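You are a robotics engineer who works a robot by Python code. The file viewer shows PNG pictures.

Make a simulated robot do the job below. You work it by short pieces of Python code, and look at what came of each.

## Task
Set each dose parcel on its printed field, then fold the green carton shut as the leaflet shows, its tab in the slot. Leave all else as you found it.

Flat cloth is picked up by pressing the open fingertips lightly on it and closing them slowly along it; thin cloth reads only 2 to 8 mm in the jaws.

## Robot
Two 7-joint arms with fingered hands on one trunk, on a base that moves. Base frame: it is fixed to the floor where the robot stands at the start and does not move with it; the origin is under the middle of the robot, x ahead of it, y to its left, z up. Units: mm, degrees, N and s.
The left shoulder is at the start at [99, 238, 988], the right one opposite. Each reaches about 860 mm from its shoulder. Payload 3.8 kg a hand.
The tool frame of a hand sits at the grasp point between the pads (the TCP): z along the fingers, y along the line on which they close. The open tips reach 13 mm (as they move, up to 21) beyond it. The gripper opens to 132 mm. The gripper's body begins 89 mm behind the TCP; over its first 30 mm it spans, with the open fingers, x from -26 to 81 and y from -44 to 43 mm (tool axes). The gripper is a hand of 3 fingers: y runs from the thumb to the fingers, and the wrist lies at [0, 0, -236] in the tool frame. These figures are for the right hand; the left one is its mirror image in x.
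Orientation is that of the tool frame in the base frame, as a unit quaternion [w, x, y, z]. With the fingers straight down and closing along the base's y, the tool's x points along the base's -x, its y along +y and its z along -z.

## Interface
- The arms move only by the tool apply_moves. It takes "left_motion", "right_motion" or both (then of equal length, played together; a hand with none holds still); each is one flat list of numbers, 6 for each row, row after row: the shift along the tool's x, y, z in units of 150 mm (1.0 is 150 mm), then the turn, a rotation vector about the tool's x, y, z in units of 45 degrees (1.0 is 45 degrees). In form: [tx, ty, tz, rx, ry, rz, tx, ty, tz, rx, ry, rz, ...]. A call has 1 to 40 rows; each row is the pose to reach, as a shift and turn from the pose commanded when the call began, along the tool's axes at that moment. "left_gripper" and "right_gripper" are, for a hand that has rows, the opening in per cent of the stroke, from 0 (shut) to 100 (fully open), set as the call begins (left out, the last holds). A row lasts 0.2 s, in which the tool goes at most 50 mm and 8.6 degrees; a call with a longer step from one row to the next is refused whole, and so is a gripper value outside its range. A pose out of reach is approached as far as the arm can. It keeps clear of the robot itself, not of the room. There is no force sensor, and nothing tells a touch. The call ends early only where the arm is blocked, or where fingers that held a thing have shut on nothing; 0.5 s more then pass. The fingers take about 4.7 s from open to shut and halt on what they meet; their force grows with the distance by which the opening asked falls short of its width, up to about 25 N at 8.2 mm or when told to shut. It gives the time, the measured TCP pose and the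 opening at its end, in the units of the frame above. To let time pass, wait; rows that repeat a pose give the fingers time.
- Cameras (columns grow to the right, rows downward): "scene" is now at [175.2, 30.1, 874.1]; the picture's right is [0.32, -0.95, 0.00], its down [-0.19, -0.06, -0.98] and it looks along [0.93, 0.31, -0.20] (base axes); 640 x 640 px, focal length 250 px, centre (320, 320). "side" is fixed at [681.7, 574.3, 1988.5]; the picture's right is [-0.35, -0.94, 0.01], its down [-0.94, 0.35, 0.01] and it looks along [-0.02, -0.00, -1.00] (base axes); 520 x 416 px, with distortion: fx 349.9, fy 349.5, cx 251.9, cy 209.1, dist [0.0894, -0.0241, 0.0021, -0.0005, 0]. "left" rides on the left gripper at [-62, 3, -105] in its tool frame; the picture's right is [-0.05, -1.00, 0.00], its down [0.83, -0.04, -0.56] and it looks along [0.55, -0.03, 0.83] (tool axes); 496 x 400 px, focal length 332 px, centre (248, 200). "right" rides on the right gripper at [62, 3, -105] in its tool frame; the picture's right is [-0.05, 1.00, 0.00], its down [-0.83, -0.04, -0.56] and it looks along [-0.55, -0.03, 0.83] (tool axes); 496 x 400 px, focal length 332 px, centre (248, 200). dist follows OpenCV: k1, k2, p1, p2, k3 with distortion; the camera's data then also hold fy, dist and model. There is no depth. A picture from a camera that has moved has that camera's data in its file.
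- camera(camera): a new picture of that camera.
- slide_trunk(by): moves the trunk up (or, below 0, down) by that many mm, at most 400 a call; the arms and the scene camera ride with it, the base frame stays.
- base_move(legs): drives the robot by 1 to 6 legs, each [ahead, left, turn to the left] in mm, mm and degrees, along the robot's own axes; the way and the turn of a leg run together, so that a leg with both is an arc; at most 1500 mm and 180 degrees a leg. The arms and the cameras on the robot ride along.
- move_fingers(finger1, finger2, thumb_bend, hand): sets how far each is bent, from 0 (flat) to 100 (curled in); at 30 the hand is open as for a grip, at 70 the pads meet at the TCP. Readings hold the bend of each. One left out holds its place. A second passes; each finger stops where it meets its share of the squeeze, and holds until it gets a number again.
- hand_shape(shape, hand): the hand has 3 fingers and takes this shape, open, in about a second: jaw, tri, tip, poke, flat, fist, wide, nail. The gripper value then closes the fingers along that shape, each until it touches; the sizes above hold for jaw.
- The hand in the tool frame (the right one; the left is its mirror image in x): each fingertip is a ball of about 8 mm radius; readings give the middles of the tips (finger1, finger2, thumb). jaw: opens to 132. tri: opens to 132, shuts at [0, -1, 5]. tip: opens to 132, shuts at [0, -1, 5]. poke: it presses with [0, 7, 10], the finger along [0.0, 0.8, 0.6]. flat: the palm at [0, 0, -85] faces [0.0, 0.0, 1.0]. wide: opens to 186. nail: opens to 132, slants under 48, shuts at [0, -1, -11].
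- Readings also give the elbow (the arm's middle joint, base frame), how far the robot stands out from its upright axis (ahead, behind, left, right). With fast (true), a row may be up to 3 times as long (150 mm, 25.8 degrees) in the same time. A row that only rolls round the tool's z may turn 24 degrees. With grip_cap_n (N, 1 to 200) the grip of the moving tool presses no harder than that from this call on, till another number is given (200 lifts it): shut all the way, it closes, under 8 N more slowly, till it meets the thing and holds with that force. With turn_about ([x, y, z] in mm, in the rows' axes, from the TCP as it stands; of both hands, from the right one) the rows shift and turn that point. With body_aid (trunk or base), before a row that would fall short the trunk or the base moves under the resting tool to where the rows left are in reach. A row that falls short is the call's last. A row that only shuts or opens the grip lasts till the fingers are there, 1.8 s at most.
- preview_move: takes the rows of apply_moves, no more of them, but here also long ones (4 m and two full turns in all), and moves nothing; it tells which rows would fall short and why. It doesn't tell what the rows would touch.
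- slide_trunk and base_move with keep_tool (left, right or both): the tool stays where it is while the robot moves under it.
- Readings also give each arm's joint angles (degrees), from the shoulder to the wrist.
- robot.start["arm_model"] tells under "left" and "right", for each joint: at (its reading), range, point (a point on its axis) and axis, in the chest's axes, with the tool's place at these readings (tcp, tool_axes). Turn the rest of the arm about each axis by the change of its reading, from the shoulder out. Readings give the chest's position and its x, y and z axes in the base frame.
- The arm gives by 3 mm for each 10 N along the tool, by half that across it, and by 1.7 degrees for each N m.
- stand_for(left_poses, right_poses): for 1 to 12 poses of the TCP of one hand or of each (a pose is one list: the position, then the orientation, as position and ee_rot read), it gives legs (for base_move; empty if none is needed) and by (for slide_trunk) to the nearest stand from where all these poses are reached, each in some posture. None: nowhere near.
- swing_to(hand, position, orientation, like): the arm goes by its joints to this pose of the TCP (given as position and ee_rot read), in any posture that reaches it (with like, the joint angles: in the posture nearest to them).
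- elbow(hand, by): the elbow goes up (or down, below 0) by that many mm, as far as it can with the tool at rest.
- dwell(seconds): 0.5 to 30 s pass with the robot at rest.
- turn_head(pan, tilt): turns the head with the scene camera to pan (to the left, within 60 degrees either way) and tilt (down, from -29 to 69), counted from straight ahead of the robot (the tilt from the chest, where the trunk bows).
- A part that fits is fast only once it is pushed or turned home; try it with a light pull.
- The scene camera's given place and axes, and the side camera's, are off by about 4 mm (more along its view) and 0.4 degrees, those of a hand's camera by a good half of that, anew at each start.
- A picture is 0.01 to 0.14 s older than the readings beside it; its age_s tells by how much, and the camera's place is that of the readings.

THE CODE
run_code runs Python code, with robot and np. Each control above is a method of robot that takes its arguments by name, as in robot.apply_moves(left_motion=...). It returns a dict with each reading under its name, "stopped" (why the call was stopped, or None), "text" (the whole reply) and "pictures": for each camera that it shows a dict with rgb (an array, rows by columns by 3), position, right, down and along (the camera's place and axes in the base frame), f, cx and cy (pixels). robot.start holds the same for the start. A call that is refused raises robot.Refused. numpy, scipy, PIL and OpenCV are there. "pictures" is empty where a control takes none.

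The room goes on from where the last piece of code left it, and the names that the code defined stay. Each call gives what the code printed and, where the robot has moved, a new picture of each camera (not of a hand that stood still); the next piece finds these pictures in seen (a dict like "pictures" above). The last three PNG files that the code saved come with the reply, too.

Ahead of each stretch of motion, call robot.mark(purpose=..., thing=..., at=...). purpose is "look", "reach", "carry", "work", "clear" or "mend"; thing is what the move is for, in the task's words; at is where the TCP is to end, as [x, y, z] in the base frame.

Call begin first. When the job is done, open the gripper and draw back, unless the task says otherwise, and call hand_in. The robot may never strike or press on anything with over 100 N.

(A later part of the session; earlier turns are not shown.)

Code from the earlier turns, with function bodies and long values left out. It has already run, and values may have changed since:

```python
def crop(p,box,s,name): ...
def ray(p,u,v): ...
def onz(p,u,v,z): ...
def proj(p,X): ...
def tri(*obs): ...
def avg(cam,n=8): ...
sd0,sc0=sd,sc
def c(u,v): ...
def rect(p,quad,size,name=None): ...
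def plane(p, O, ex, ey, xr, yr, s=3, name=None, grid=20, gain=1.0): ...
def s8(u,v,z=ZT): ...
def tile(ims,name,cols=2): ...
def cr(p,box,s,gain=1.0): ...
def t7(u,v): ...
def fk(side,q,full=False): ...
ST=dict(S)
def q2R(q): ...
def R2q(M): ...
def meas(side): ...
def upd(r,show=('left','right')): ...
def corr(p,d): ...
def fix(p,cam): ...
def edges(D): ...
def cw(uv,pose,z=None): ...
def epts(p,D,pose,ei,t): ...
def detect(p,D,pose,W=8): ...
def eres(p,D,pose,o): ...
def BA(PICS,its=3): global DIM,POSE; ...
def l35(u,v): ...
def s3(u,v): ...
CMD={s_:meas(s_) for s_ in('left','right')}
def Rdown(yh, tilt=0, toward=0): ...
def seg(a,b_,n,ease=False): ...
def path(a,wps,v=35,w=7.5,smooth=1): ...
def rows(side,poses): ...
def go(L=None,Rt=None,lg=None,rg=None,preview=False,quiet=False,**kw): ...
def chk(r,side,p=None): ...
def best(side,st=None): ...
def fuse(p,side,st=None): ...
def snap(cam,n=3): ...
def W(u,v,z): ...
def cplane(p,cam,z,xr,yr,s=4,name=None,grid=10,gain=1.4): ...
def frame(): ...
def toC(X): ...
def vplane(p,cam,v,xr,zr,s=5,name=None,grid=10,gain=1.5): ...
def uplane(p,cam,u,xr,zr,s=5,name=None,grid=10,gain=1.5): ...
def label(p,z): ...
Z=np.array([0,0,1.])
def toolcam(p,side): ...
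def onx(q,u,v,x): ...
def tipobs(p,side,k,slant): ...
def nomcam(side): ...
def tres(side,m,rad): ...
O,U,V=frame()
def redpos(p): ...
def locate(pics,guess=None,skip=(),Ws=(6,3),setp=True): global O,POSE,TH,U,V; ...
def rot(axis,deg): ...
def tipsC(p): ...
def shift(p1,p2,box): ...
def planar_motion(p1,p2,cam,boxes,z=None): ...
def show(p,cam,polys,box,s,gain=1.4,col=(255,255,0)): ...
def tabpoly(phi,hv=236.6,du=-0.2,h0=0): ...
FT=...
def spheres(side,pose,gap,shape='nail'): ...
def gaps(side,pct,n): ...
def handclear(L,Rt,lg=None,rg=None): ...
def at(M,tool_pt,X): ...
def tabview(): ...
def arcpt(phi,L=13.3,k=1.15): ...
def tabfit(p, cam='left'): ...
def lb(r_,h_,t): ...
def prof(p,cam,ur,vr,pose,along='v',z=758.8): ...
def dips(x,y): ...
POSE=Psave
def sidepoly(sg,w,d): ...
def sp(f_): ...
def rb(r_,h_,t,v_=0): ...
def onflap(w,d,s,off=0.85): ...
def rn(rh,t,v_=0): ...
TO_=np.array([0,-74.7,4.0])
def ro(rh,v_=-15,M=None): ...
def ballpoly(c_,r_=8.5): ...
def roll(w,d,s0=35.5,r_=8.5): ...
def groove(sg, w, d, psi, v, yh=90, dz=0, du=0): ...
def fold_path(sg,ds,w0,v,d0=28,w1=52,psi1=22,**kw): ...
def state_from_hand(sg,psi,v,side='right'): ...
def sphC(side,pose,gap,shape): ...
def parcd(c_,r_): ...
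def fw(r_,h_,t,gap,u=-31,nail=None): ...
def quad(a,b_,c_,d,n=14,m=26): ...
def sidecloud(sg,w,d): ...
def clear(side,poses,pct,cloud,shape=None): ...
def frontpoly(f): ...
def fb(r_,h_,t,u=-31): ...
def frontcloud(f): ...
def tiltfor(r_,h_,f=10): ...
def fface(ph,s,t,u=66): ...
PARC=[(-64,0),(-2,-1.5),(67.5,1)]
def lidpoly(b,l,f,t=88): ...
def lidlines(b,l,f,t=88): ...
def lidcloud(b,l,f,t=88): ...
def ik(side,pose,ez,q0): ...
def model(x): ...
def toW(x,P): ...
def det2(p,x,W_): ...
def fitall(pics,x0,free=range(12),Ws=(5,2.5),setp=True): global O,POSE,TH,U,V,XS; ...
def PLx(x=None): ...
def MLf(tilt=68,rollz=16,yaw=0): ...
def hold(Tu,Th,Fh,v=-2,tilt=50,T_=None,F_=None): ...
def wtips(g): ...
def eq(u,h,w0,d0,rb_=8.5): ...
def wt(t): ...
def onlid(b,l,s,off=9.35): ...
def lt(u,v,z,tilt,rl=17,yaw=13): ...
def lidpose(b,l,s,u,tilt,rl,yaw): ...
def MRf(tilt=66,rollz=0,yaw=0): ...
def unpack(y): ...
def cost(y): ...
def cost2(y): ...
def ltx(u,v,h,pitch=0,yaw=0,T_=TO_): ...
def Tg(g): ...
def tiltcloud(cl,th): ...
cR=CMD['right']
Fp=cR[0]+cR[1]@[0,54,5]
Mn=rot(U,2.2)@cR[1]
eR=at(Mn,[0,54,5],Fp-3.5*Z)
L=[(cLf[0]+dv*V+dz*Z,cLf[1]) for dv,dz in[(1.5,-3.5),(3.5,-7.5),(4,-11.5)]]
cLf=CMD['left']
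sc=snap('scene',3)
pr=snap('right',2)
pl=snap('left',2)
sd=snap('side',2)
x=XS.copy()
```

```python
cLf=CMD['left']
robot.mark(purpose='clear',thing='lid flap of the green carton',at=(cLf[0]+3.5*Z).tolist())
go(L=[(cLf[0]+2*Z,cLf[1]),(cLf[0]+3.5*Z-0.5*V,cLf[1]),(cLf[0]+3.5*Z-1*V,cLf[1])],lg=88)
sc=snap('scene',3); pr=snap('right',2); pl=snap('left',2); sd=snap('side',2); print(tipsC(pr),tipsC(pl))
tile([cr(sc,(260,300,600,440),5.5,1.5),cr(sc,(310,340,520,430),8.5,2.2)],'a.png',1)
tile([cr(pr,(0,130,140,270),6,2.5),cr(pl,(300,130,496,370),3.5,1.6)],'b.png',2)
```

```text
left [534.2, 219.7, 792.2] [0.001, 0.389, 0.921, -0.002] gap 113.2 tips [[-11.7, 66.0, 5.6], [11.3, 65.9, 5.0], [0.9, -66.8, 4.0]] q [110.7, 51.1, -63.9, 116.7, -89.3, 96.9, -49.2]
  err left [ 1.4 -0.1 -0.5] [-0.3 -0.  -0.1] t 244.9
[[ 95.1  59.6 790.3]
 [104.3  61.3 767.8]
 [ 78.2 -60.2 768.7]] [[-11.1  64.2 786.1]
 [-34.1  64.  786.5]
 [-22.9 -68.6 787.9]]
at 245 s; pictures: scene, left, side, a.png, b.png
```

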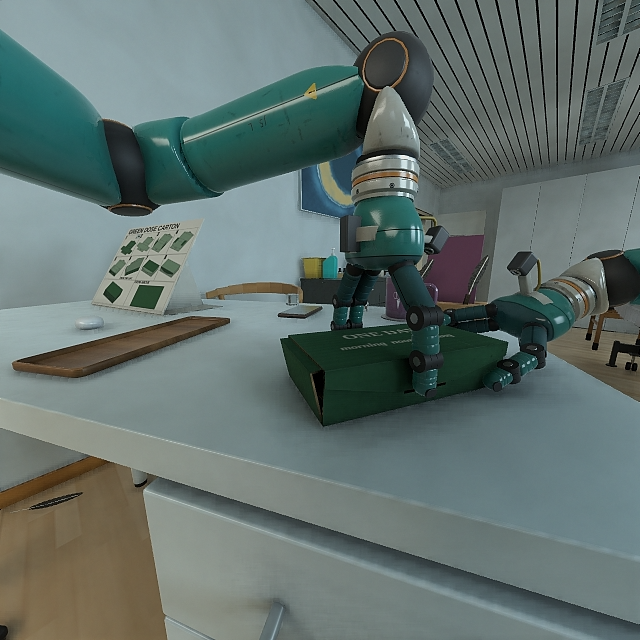

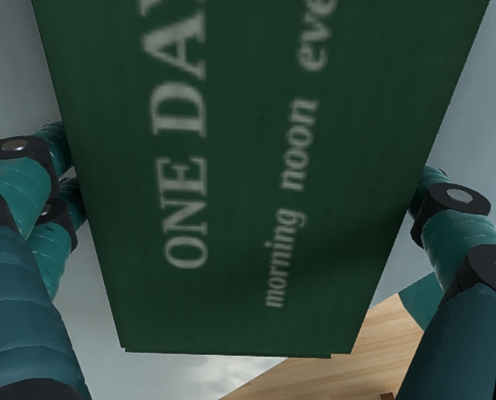

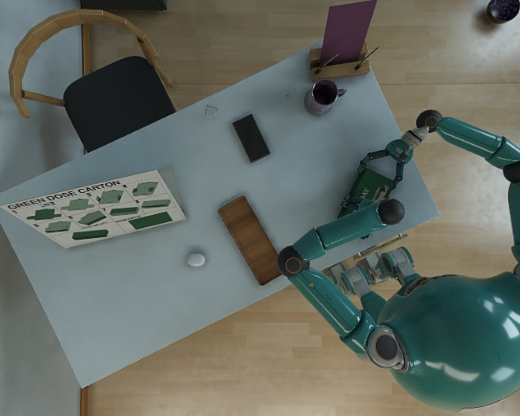

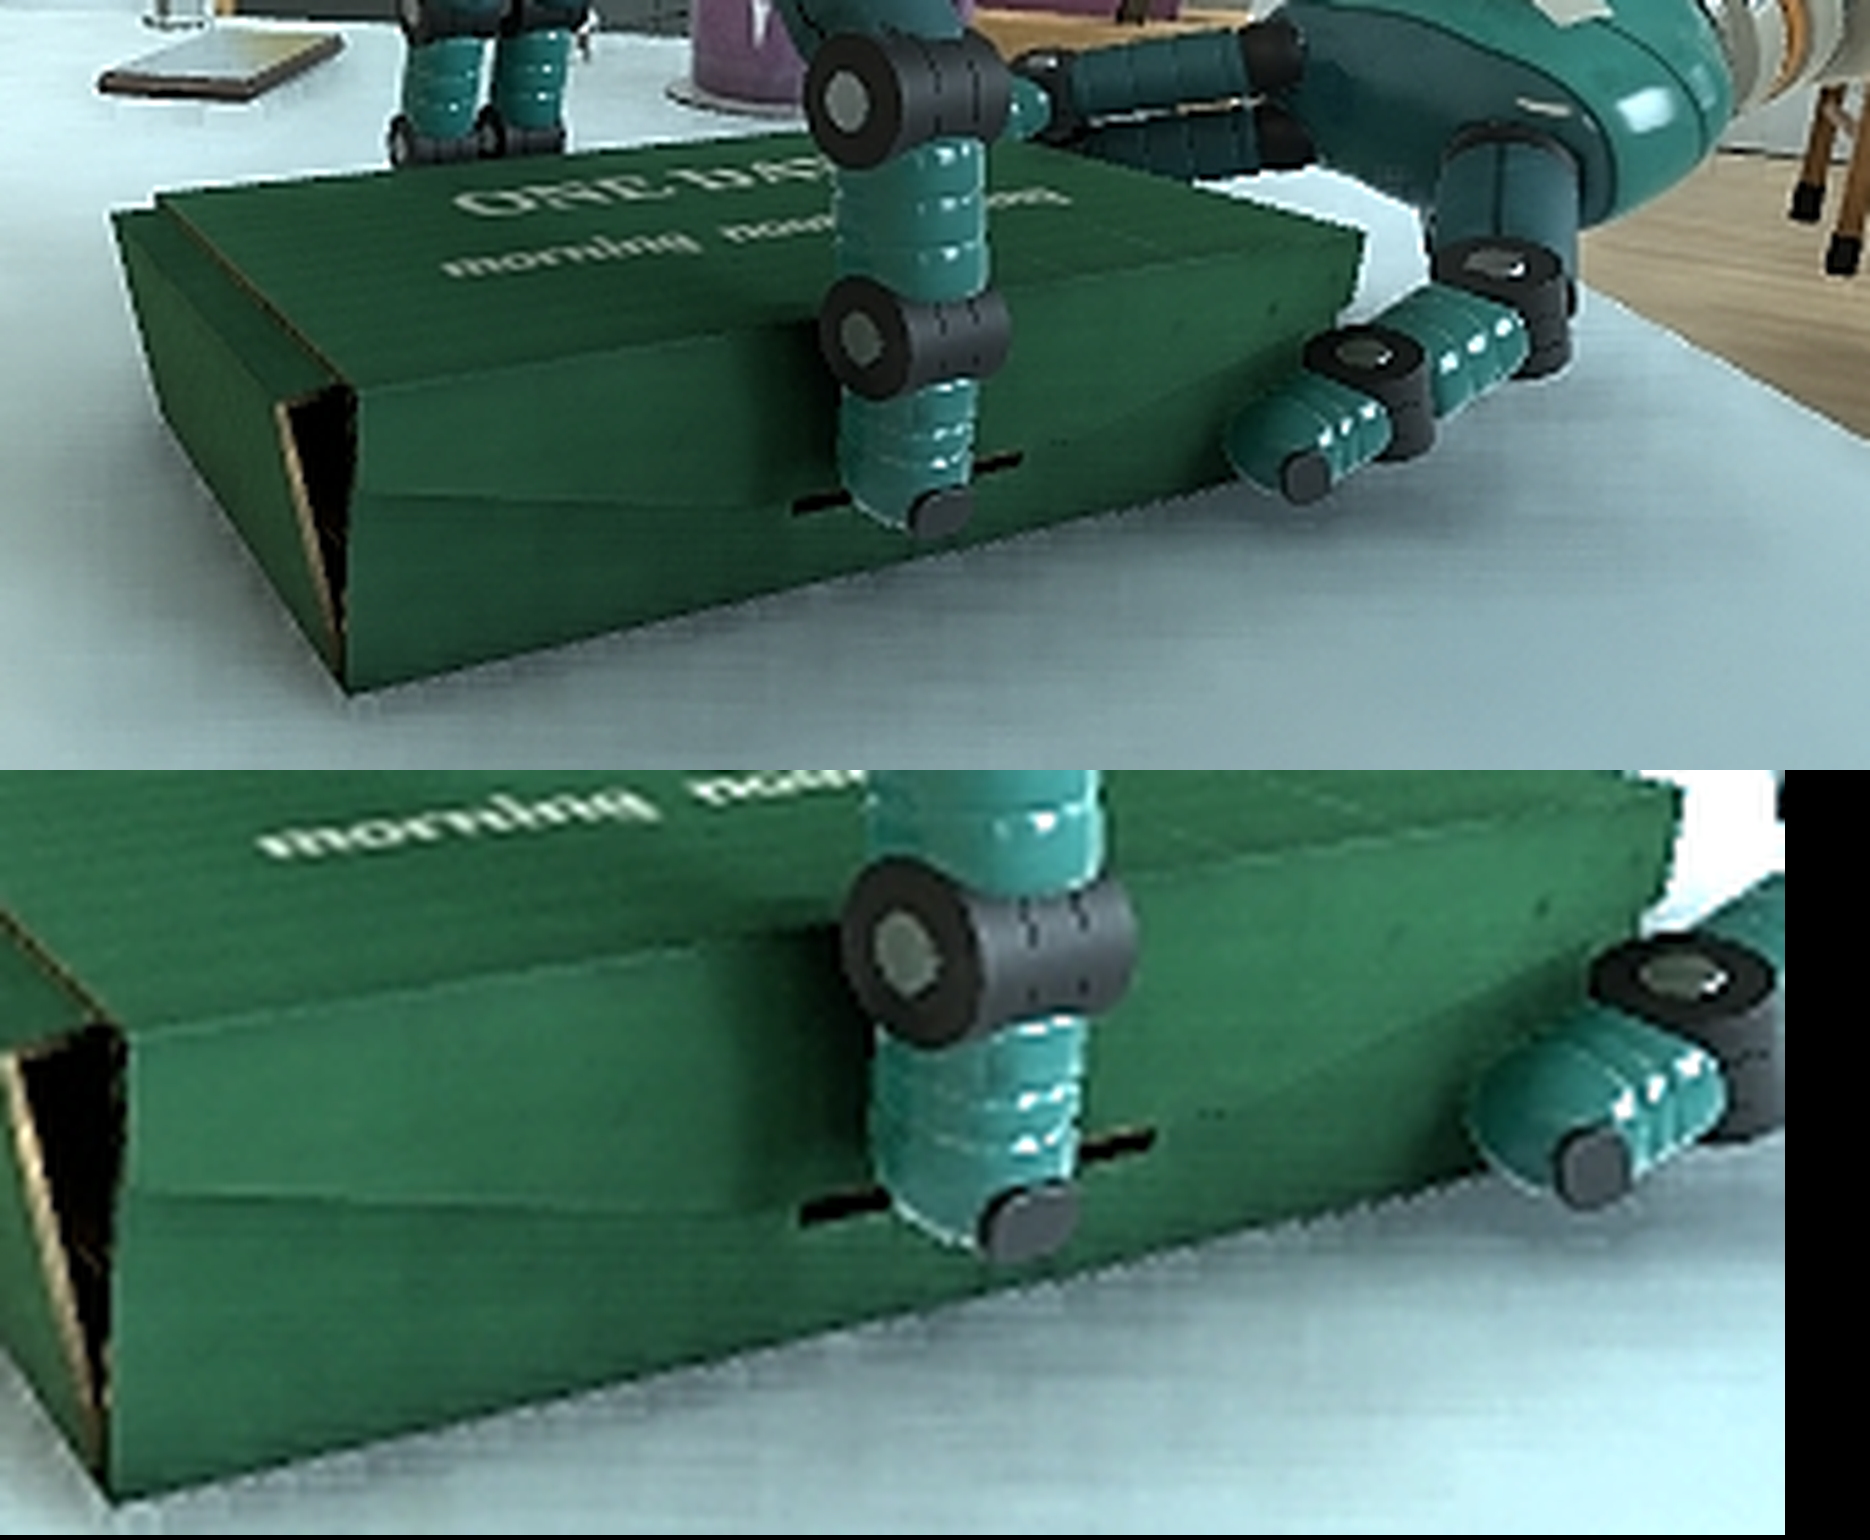

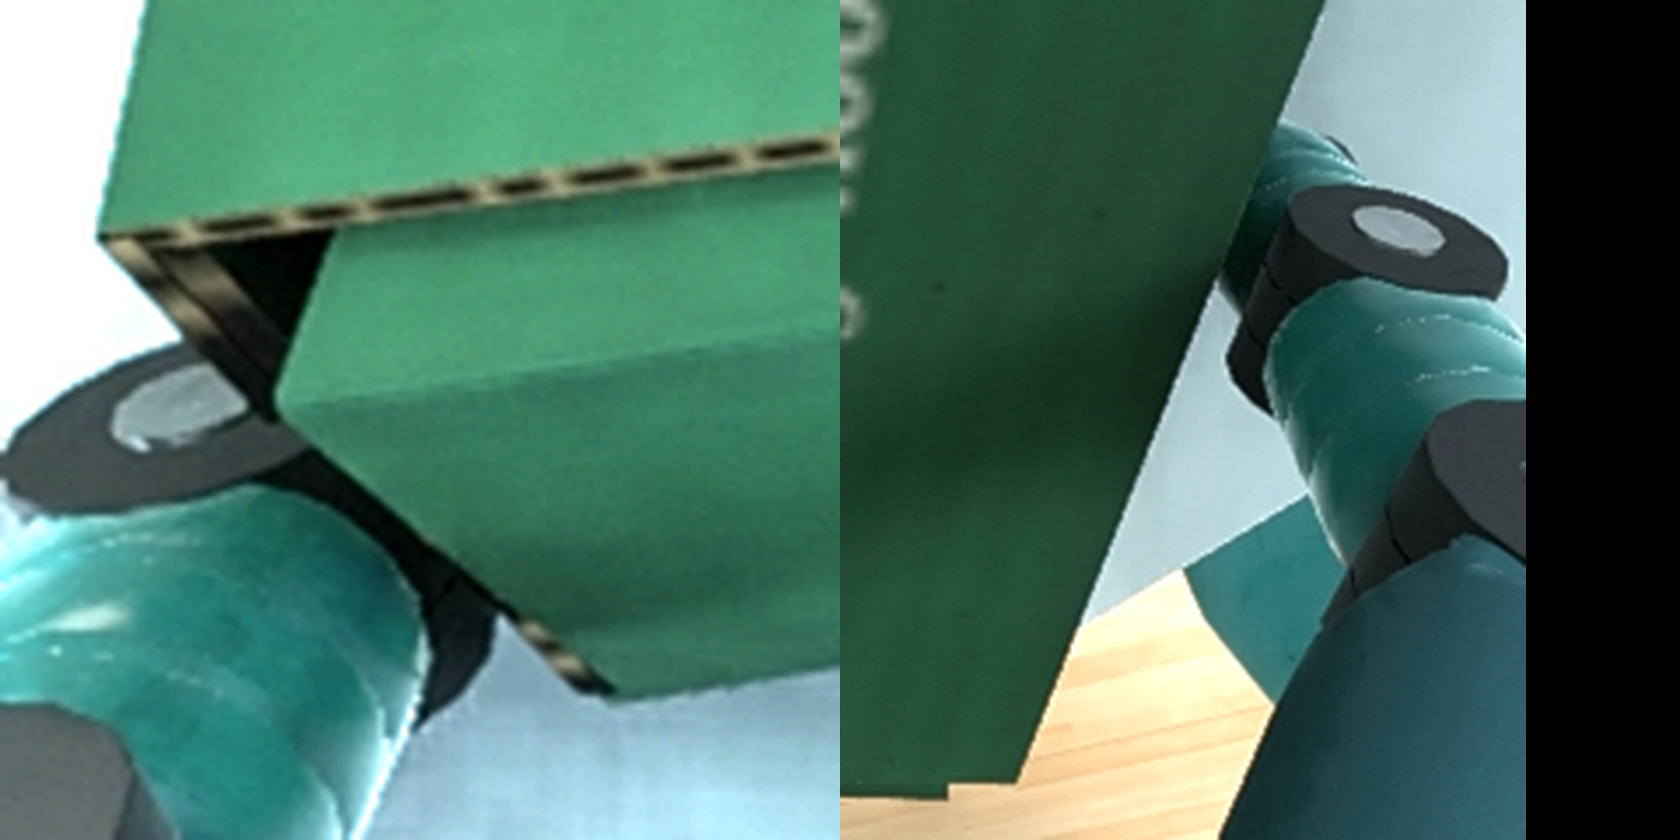

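```python
import inspect
sc=snap('scene'); sd=snap('side'); pl=snap('left'); pr=snap('right')
s0=robot.start['pictures']['side']
tile([cr(s0,(0,0,520,416),1.8,1.2),cr(sd,(0,0,520,416),1.8,1.2)],'a.png')
tile([cr(sc,(200,250,520,480),3,1.2),cr(pl,(0,0,496,400),1.7,1.2),cr(pr,(0,0,496,400),1.7,1.2)],'b.png')
```

```text
at 245 s; pictures: a.png, b.png
```

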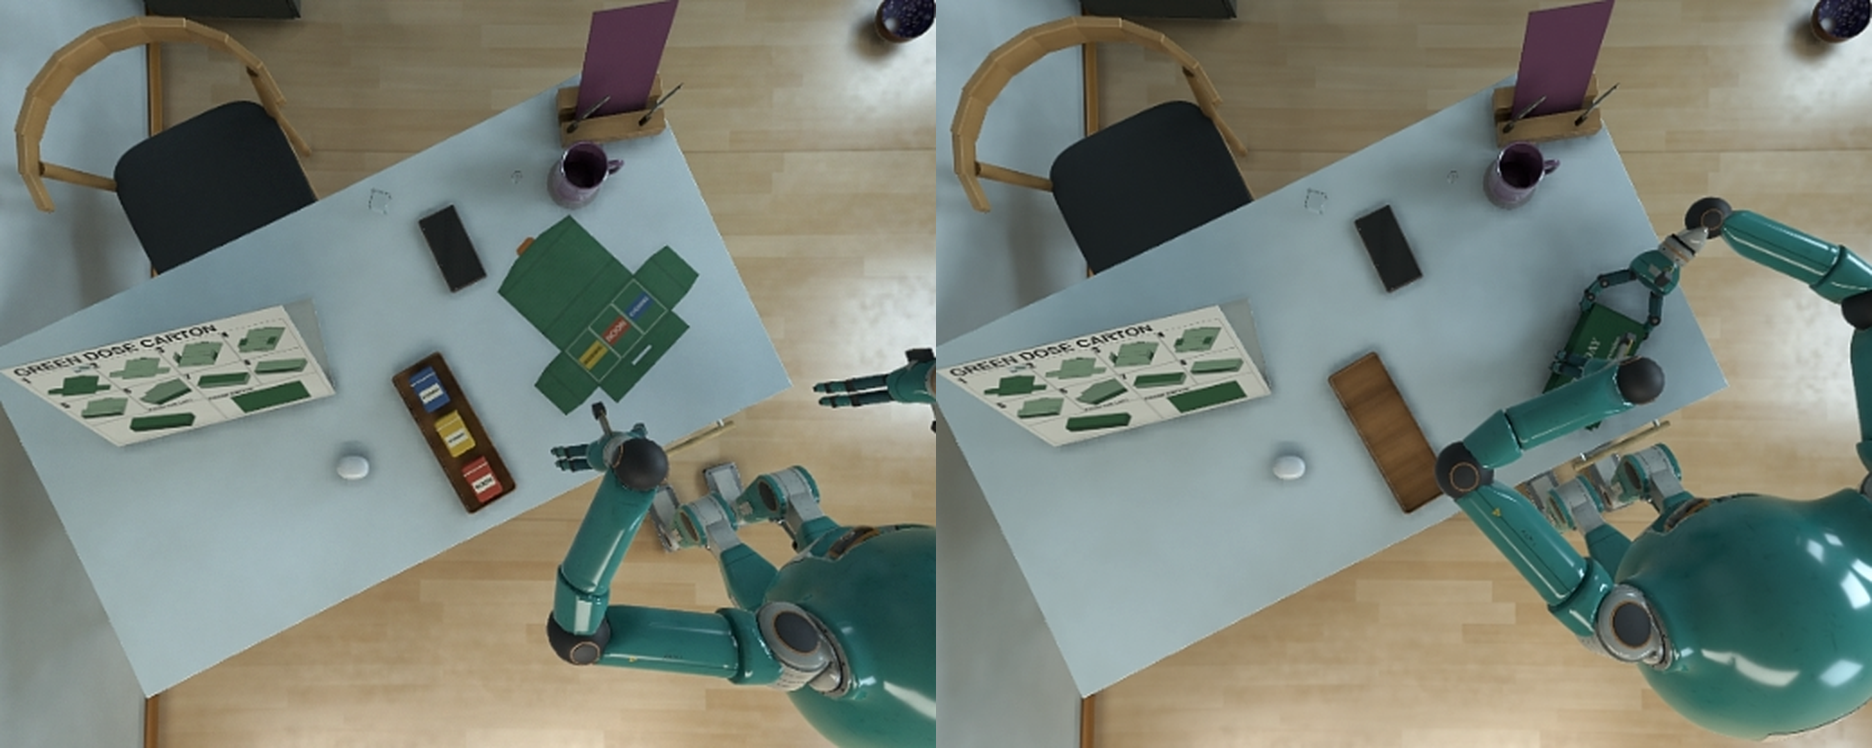

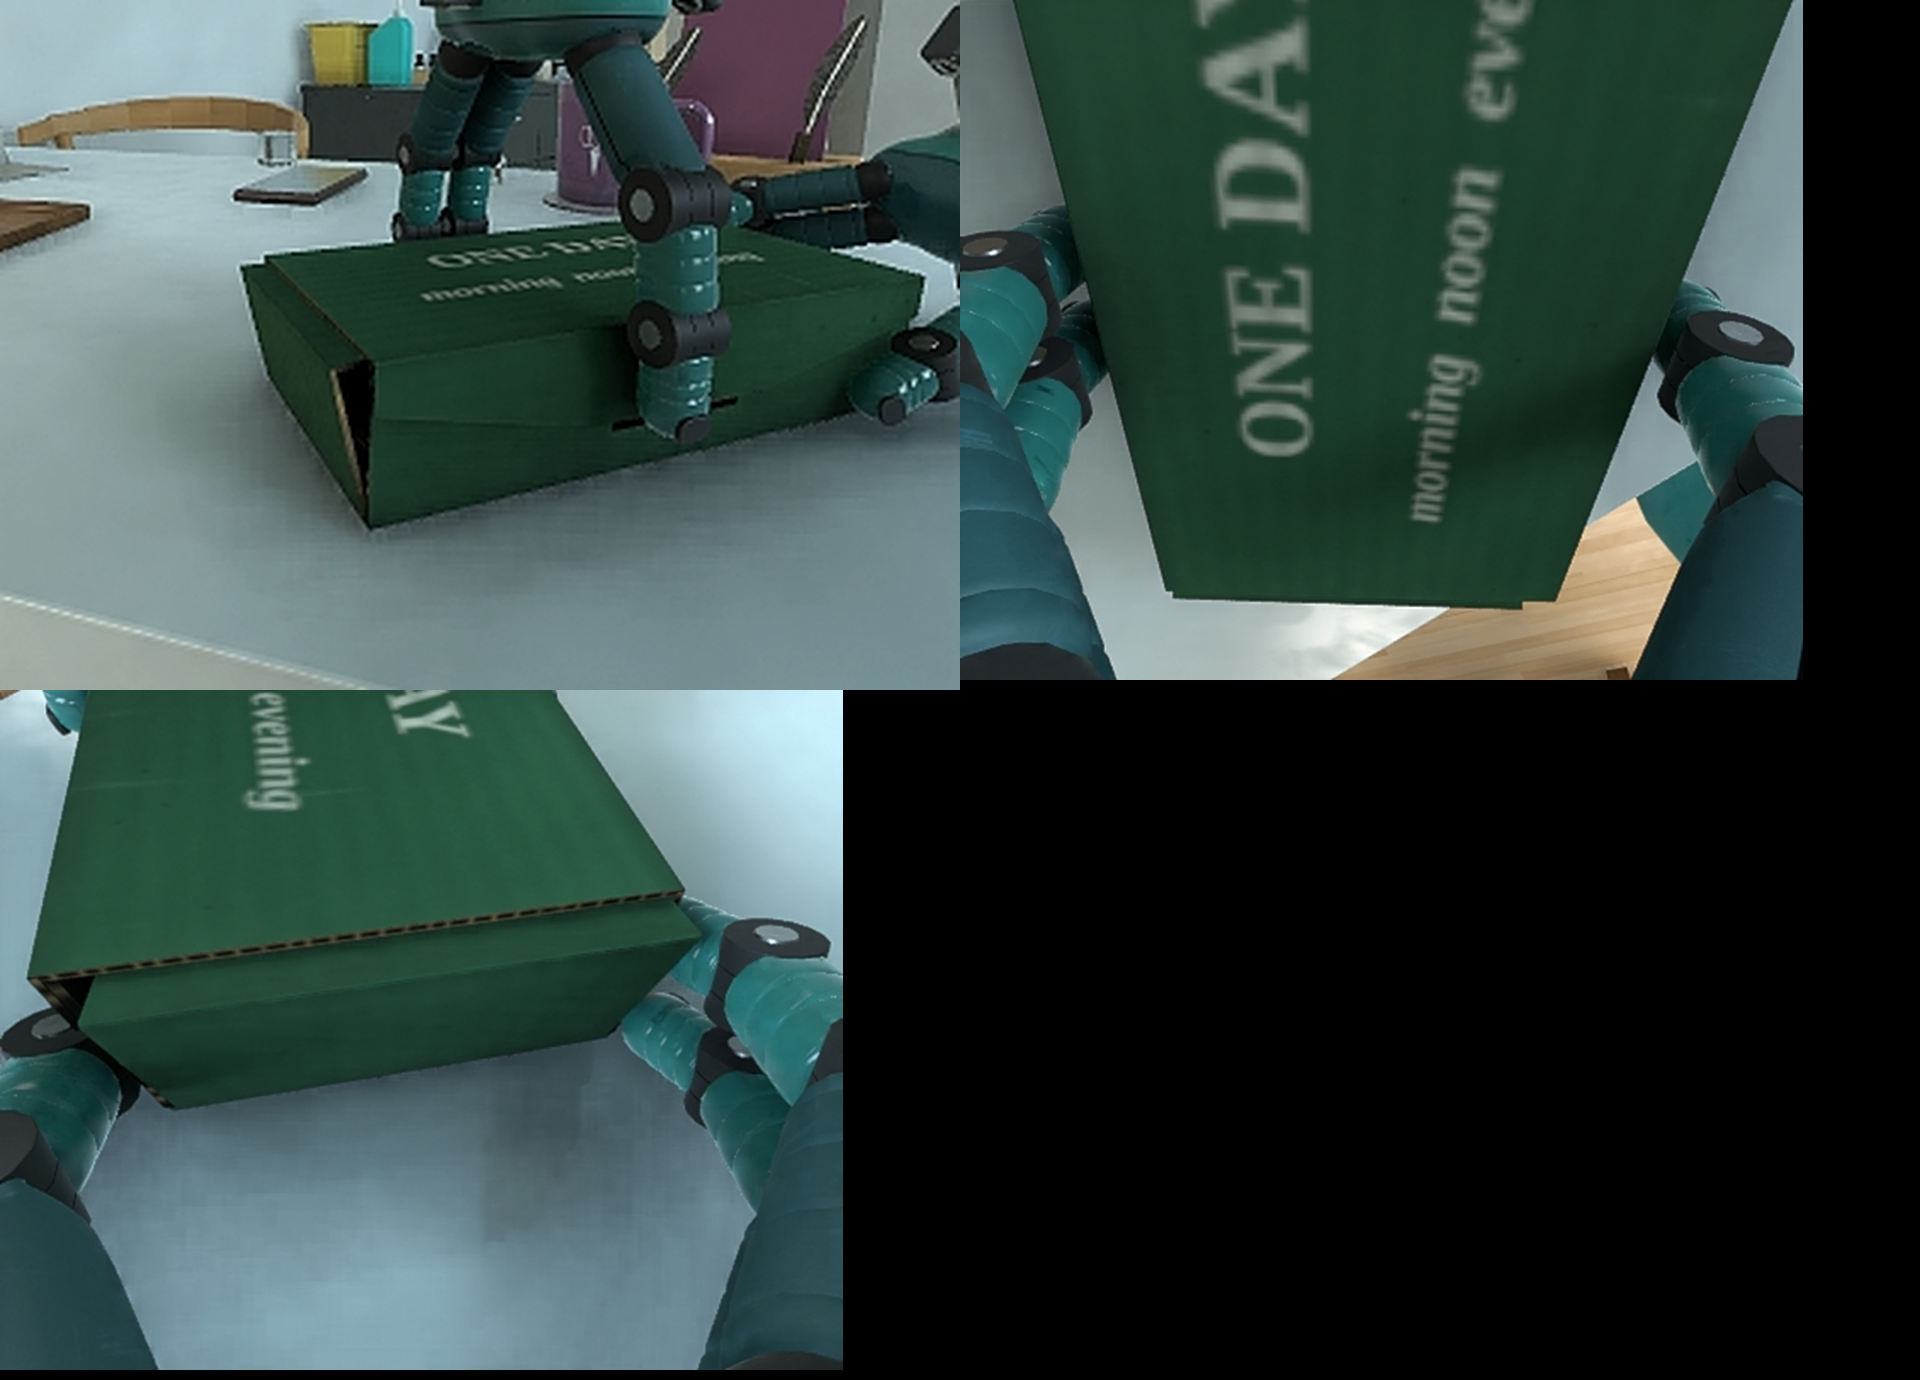

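```python
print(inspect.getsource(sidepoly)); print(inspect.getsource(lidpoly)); print(PARC, list(FT.keys()))
for k in FT: print(k, FT[k][0], FT[k][1][-1].tolist())
x=XS.copy(); x[11]=0
x=fitall([('scene',sc),('side',sd),('right',pr),('left',pl)],x,free=[0,1,2,3,4,5,6,7,8,9])
for c_,p_ in (('scene',sc),('right',pr)):
    fitall([(c_,p_)],x,free=[3,5],setp=False)
x0=np.array([637,250,28,0,0,0,0,0,0,0,0,0.]);
print(onz(fix(s0,'side'),np.array([616/1.8,330/1.8]),760))
tile([show(sc,'scene',PLx(),np.array((265,305,525,440)),7,2.0),np.array(cr(sc,(265,305,525,440),7,3.0))],'a.png',cols=1)
tile([show(pr,'right',PLx(),np.array((0,0,496,400)),1.9,1.5),show(pl,'left',PLx(),np.array((0,0,496,400)),1.9,1.5)],'b.png')
```

```text
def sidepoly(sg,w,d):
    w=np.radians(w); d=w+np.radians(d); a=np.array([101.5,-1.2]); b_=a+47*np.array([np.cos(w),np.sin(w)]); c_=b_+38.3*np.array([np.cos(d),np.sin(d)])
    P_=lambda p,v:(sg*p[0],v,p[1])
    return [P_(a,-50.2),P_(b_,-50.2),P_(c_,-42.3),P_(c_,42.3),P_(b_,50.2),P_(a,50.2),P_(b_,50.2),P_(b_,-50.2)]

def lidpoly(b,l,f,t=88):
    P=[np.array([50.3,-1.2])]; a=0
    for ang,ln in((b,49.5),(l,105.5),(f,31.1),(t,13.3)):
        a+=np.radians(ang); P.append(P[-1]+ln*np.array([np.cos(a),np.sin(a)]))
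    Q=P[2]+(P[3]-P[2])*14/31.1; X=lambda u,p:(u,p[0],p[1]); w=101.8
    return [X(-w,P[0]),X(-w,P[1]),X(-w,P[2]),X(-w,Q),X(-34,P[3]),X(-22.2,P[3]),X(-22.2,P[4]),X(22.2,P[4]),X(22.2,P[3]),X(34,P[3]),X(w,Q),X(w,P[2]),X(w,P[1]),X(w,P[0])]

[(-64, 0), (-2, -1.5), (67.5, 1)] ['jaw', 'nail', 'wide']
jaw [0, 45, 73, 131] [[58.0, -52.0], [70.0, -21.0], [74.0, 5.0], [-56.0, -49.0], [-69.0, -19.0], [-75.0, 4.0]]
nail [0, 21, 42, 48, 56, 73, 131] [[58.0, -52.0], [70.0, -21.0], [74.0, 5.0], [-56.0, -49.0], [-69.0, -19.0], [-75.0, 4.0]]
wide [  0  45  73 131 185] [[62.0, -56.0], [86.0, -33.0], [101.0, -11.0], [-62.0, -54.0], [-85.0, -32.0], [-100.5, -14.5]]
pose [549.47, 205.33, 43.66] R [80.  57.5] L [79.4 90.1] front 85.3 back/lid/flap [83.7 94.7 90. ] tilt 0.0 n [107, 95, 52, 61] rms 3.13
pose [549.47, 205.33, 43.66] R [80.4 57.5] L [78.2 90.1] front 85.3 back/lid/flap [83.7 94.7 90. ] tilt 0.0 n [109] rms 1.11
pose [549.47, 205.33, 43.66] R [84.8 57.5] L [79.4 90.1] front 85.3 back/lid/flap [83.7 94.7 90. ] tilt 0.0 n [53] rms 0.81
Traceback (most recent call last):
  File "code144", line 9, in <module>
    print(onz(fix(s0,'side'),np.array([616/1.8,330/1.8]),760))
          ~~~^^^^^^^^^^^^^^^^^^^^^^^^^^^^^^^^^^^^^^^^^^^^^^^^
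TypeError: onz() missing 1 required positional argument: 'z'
at 245 s; pictures: none, as the robot has not moved
```

```python
XS=np.array([550.5,204.6,43.9,81,98,78,100,89,88,92,90,0.]); POSE=np.r_[XS[:3],POSE[3:]]; O,U,V=frame(); TH=POSE[2]
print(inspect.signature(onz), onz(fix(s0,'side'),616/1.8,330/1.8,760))
tile([show(sc,'scene',PLx(),np.array((265,305,525,440)),7,2.0),np.array(cr(sc,(265,305,525,440),7,3.0))],'a.png',cols=1)
tile([show(pr,'right',PLx(),np.array((0,0,496,400)),1.9,1.5),show(pl,'left',PLx(),np.array((0,0,496,400)),1.9,1.5)],'b.png')
```

```text
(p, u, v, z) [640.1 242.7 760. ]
at 245 s; pictures: a.png, b.png
```

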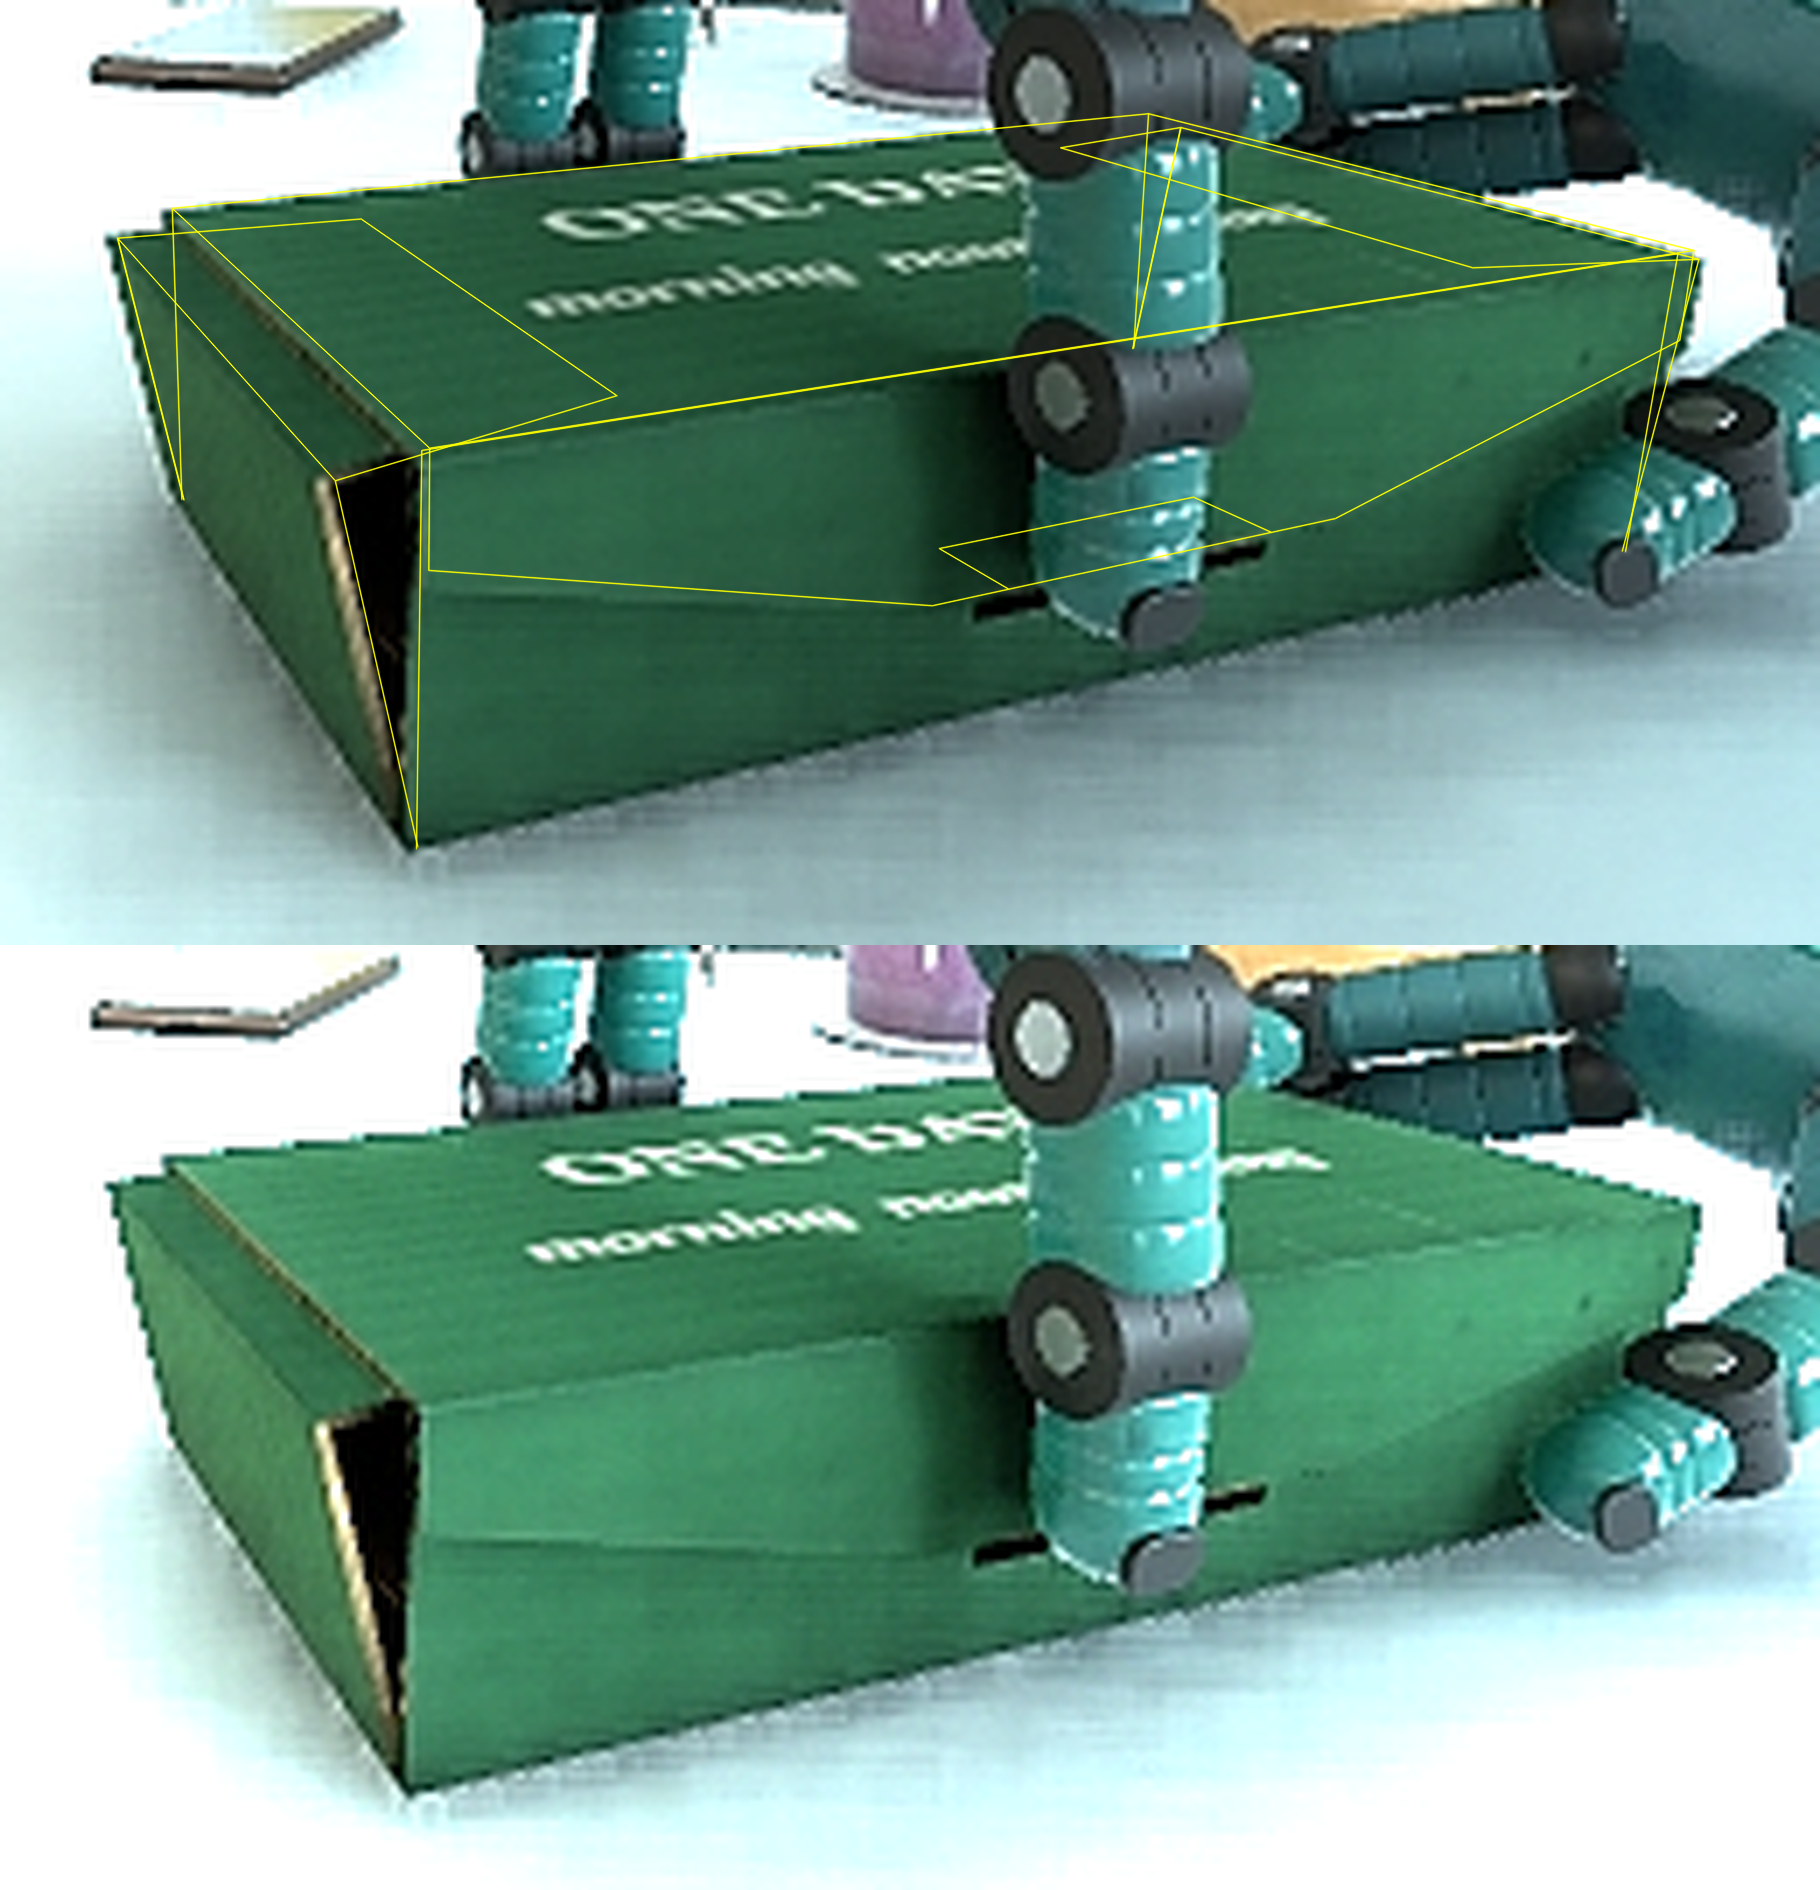

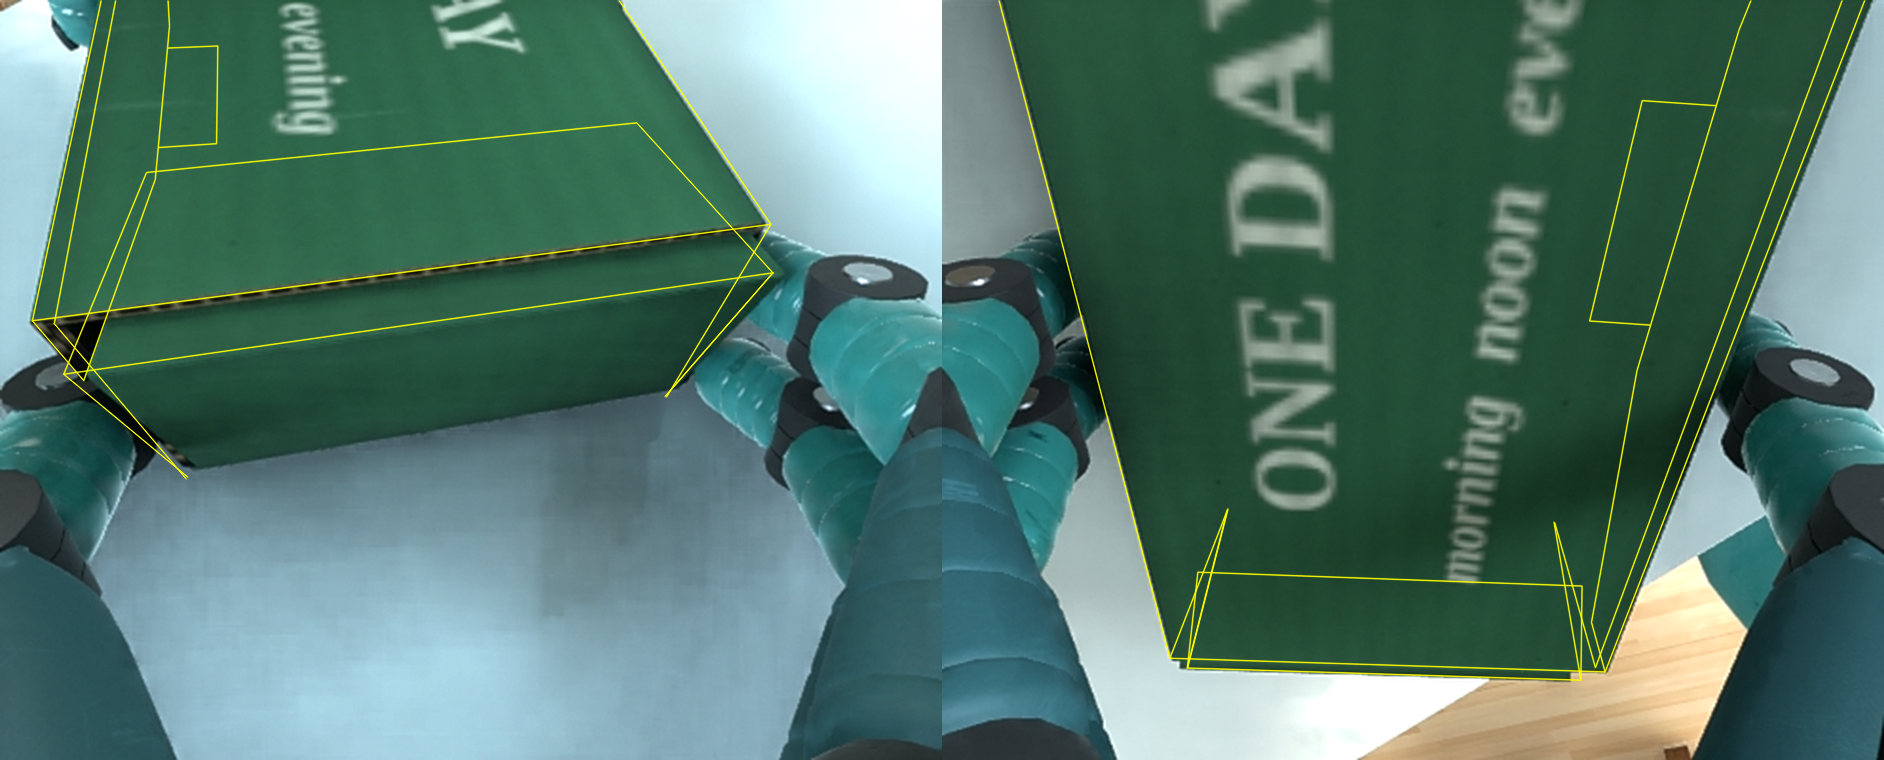

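```python
keep=(POSE.copy(),XS.copy())
x0=np.array([640,243,28,0,0,0,0,0,0,0,0,0.])
for k in range(2): x0=fitall([('side',sd0)],x0,free=[0,1,2],Ws=(5,2.5))
P0=POSE.copy()
im=cplane(sd0,'side',760,(-130,130),(-70,70),s=6,grid=10)
tile([im],'a.png',cols=1)
POSE,XS=keep[0].copy(),keep[1].copy(); O,U,V=frame(); TH=POSE[2]
print(P0)
for s_ in('left','right'):
    M=CMD[s_][1]; print(s_,toC(CMD[s_][0]),np.array([U,V,Z])@M, toC(meas(s_)[0]))
print(tipsC(pl),tipsC(pr)); print(FT['wide'][1][3])
```

```text
pose [638.34, 243.45, 26.7] R [0. 0.] L [0. 0.] front 0.0 back/lid/flap [0. 0. 0.] tilt 0.0 n [296] rms 0.3
pose [638.33, 243.45, 26.7] R [0. 0.] L [0. 0.] front 0.0 back/lid/flap [0. 0. 0.] tilt 0.0 n [296] rms 0.3
[638.3 243.5  26.7 760.2   1.9]
left [-23.2  -2.2 792.7] [[-1. -0.  0.]
 [-0.  1.  0.]
 [ 0.  0. -1.]] [-22.2  -1.3 792.2]
right [ 95.5   6.4 776.4] [[-0.4  0.2 -0.9]
 [-0.   1.   0.2]
 [ 0.9  0.1 -0.4]] [ 93.7   6.7 775.9]
[[-11.1  64.2 786.1]
 [-34.1  64.  786.5]
 [-23.  -68.7 787.9]] [[ 95.1  59.5 790.3]
 [104.3  61.2 767.8]
 [ 78.1 -60.3 768.7]]
[[ 58. -52.]
 [ 70. -21.]
 [ 74.   5.]
 [-56. -49.]
 [-69. -19.]
 [-75.   4.]]
at 245 s; pictures: a.png
```

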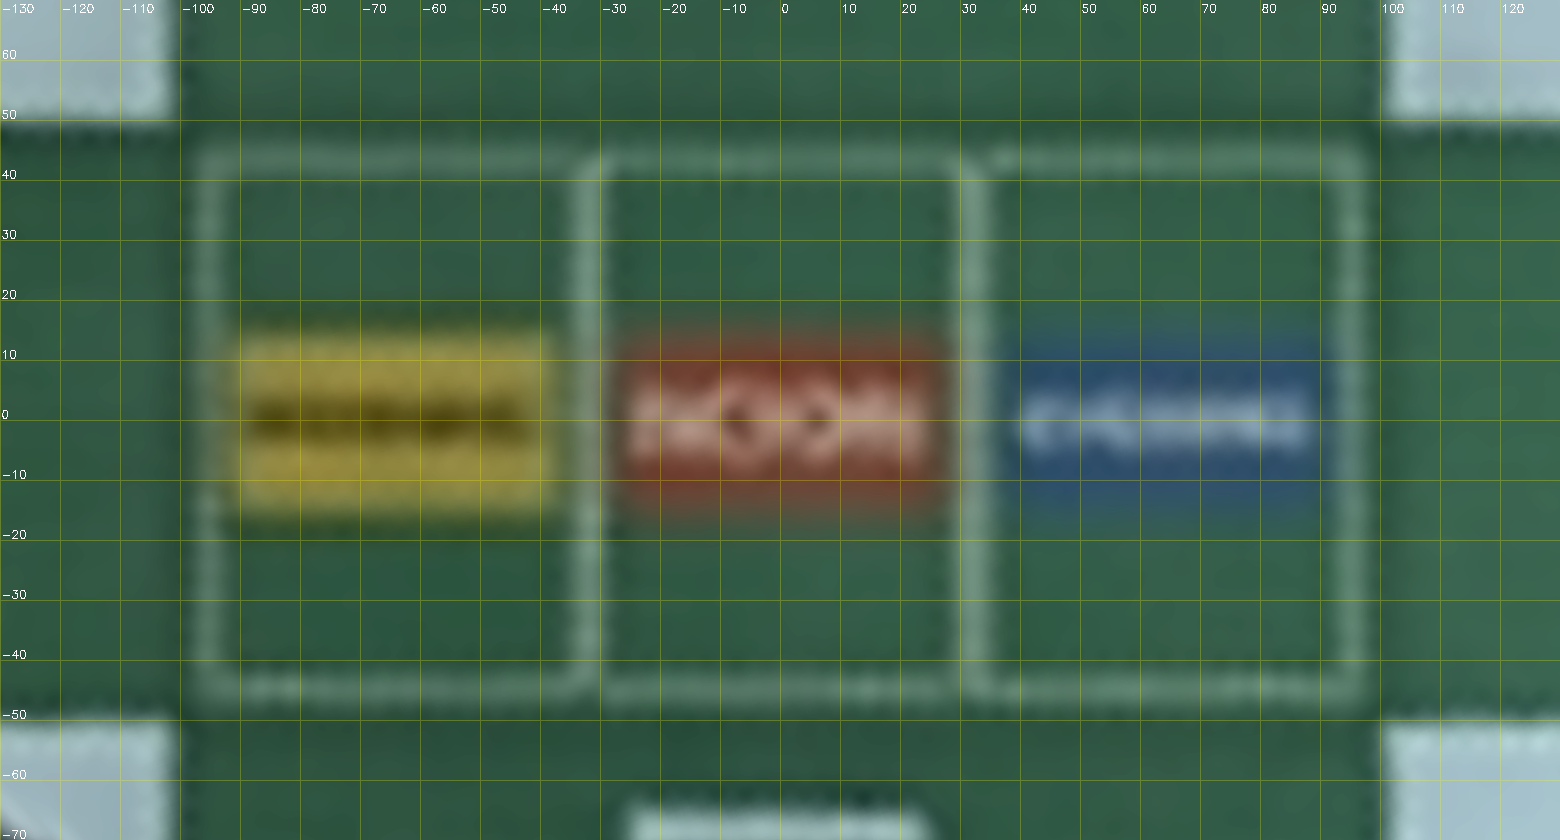

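```python
def CF(P):
    th=np.radians(P[2]); return np.array([P[0],P[1],0.]),np.array([[np.sin(th),-np.cos(th),0],[np.cos(th),np.sin(th),0],[0,0,1]]).T
def rel(P,p): o,A=CF(P); return (A.T@(p[0]-o),A.T@p[1])
def ab(P,p): o,A=CF(P); return (o+A@p[0],A@p[1])
def setpose(P):
    global POSE,O,U,V,TH
    POSE=np.r_[P[:3],POSE[3:]]; O,U,V=frame(); TH=POSE[2]
def rpush(u,v=0,h=20.5,tilt=64): return at(MRf(tilt),[0,75.5,4.7],W(u,v,760.2+h))
def lpush(u,v=0,h=27,tilt=52): return at(MLf(tilt,0,0),TO_,W(u,v,760.2+h))
P1=POSE.copy(); r0=CMD['right']
RA=[r0,(r0[0]-1*V+1*Z,r0[1]),(r0[0]+4*U-4*V+3*Z,r0[1]),(r0[0]+20*U-6*V+5*Z,r0[1]),(r0[0]+45*U-8*V+7*Z,r0[1])]
LA=[CMD['left']]*5
setpose(P0); rs=rel(P0,rpush(132,0,22)); lfin=lpush(-97); lst=lpush(-135,-10,28); setpose(P1)
n=9; ts=np.arange(1,n+1)/n; ts=0.25*ts+0.75*(3*ts**2-2*ts**3)
Ps=[P1+(P0-P1)*t for t in ts]
ra=rel(P1,RA[-1]); rr=seg(ra,rs,n); lrel=rel(P1,CMD['left'])
RB=[ab(P,r_) for P,r_ in zip(Ps,rr)]; LB=[ab(P,lrel) for P in Ps]
for r_ in [ra]+rr: print((r_[0]+np.array([[12,75.5,4.7],[-12,75.5,4.7],[0,-76,4]])@r_[1].T-[0,0,760.2]).round(0).tolist())
go(L=LA+LB,Rt=RA+RB,preview=True)
go(L=[LB[-1],lst,lfin],preview=True)
for ez in (900,940,980): print(ik('left',lfin,ez,ST['left_joint angles']))
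```

```text
[[146.0, 73.0, 39.0], [155.0, 73.0, 17.0], [123.0, -75.0, 15.0]]
[[144.0, 65.0, 38.0], [153.0, 65.0, 16.0], [124.0, -84.0, 16.0]]
[[141.0, 57.0, 38.0], [151.0, 57.0, 16.0], [125.0, -92.0, 17.0]]
[[139.0, 49.0, 37.0], [149.0, 49.0, 15.0], [126.0, -101.0, 17.0]]
[[137.0, 41.0, 36.0], [147.0, 41.0, 14.0], [127.0, -109.0, 18.0]]
[[135.0, 33.0, 36.0], [145.0, 33.0, 14.0], [128.0, -118.0, 19.0]]
[[133.0, 25.0, 35.0], [143.0, 25.0, 13.0], [129.0, -126.0, 20.0]]
[[131.0, 17.0, 34.0], [141.0, 17.0, 13.0], [130.0, -135.0, 21.0]]
[[129.0, 8.0, 34.0], [139.0, 8.0, 12.0], [132.0, -143.0, 21.0]]
[[127.0, 0.0, 33.0], [137.0, 0.0, 11.0], [133.0, -152.0, 22.0]]
14 rows: every row is in reach
left fingertips at the last pose, as now bent (base frame): [[691.0, 282.0, 787.0], [680.0, 303.0, 787.0], [567.0, 232.0, 788.0]]
right fingertips at the last pose, as now bent (base frame): [[675.0, 121.0, 794.0], [681.0, 112.0, 772.0], [569.0, 60.0, 784.0]]
3 rows: every row is in reach
left fingertips at the last pose, as now bent (base frame): [[725.0, 385.0, 795.0], [719.0, 398.0, 776.0], [603.0, 333.0, 786.0]]
(array([  58.,   74.,  -20.,  105.,  -75.,   55., -129.]), np.float64(0.0), array([311., 666., 900.]))
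(array([  64.,   81.,  -32.,  105.,  -67.,   47., -132.]), np.float64(0.0), array([313., 675., 940.]))
(array([  75.,   87.,  -48.,  106.,  -57.,   39., -138.]), np.float64(0.0), array([318., 677., 980.]))
at 245 s; pictures: scene, side
```

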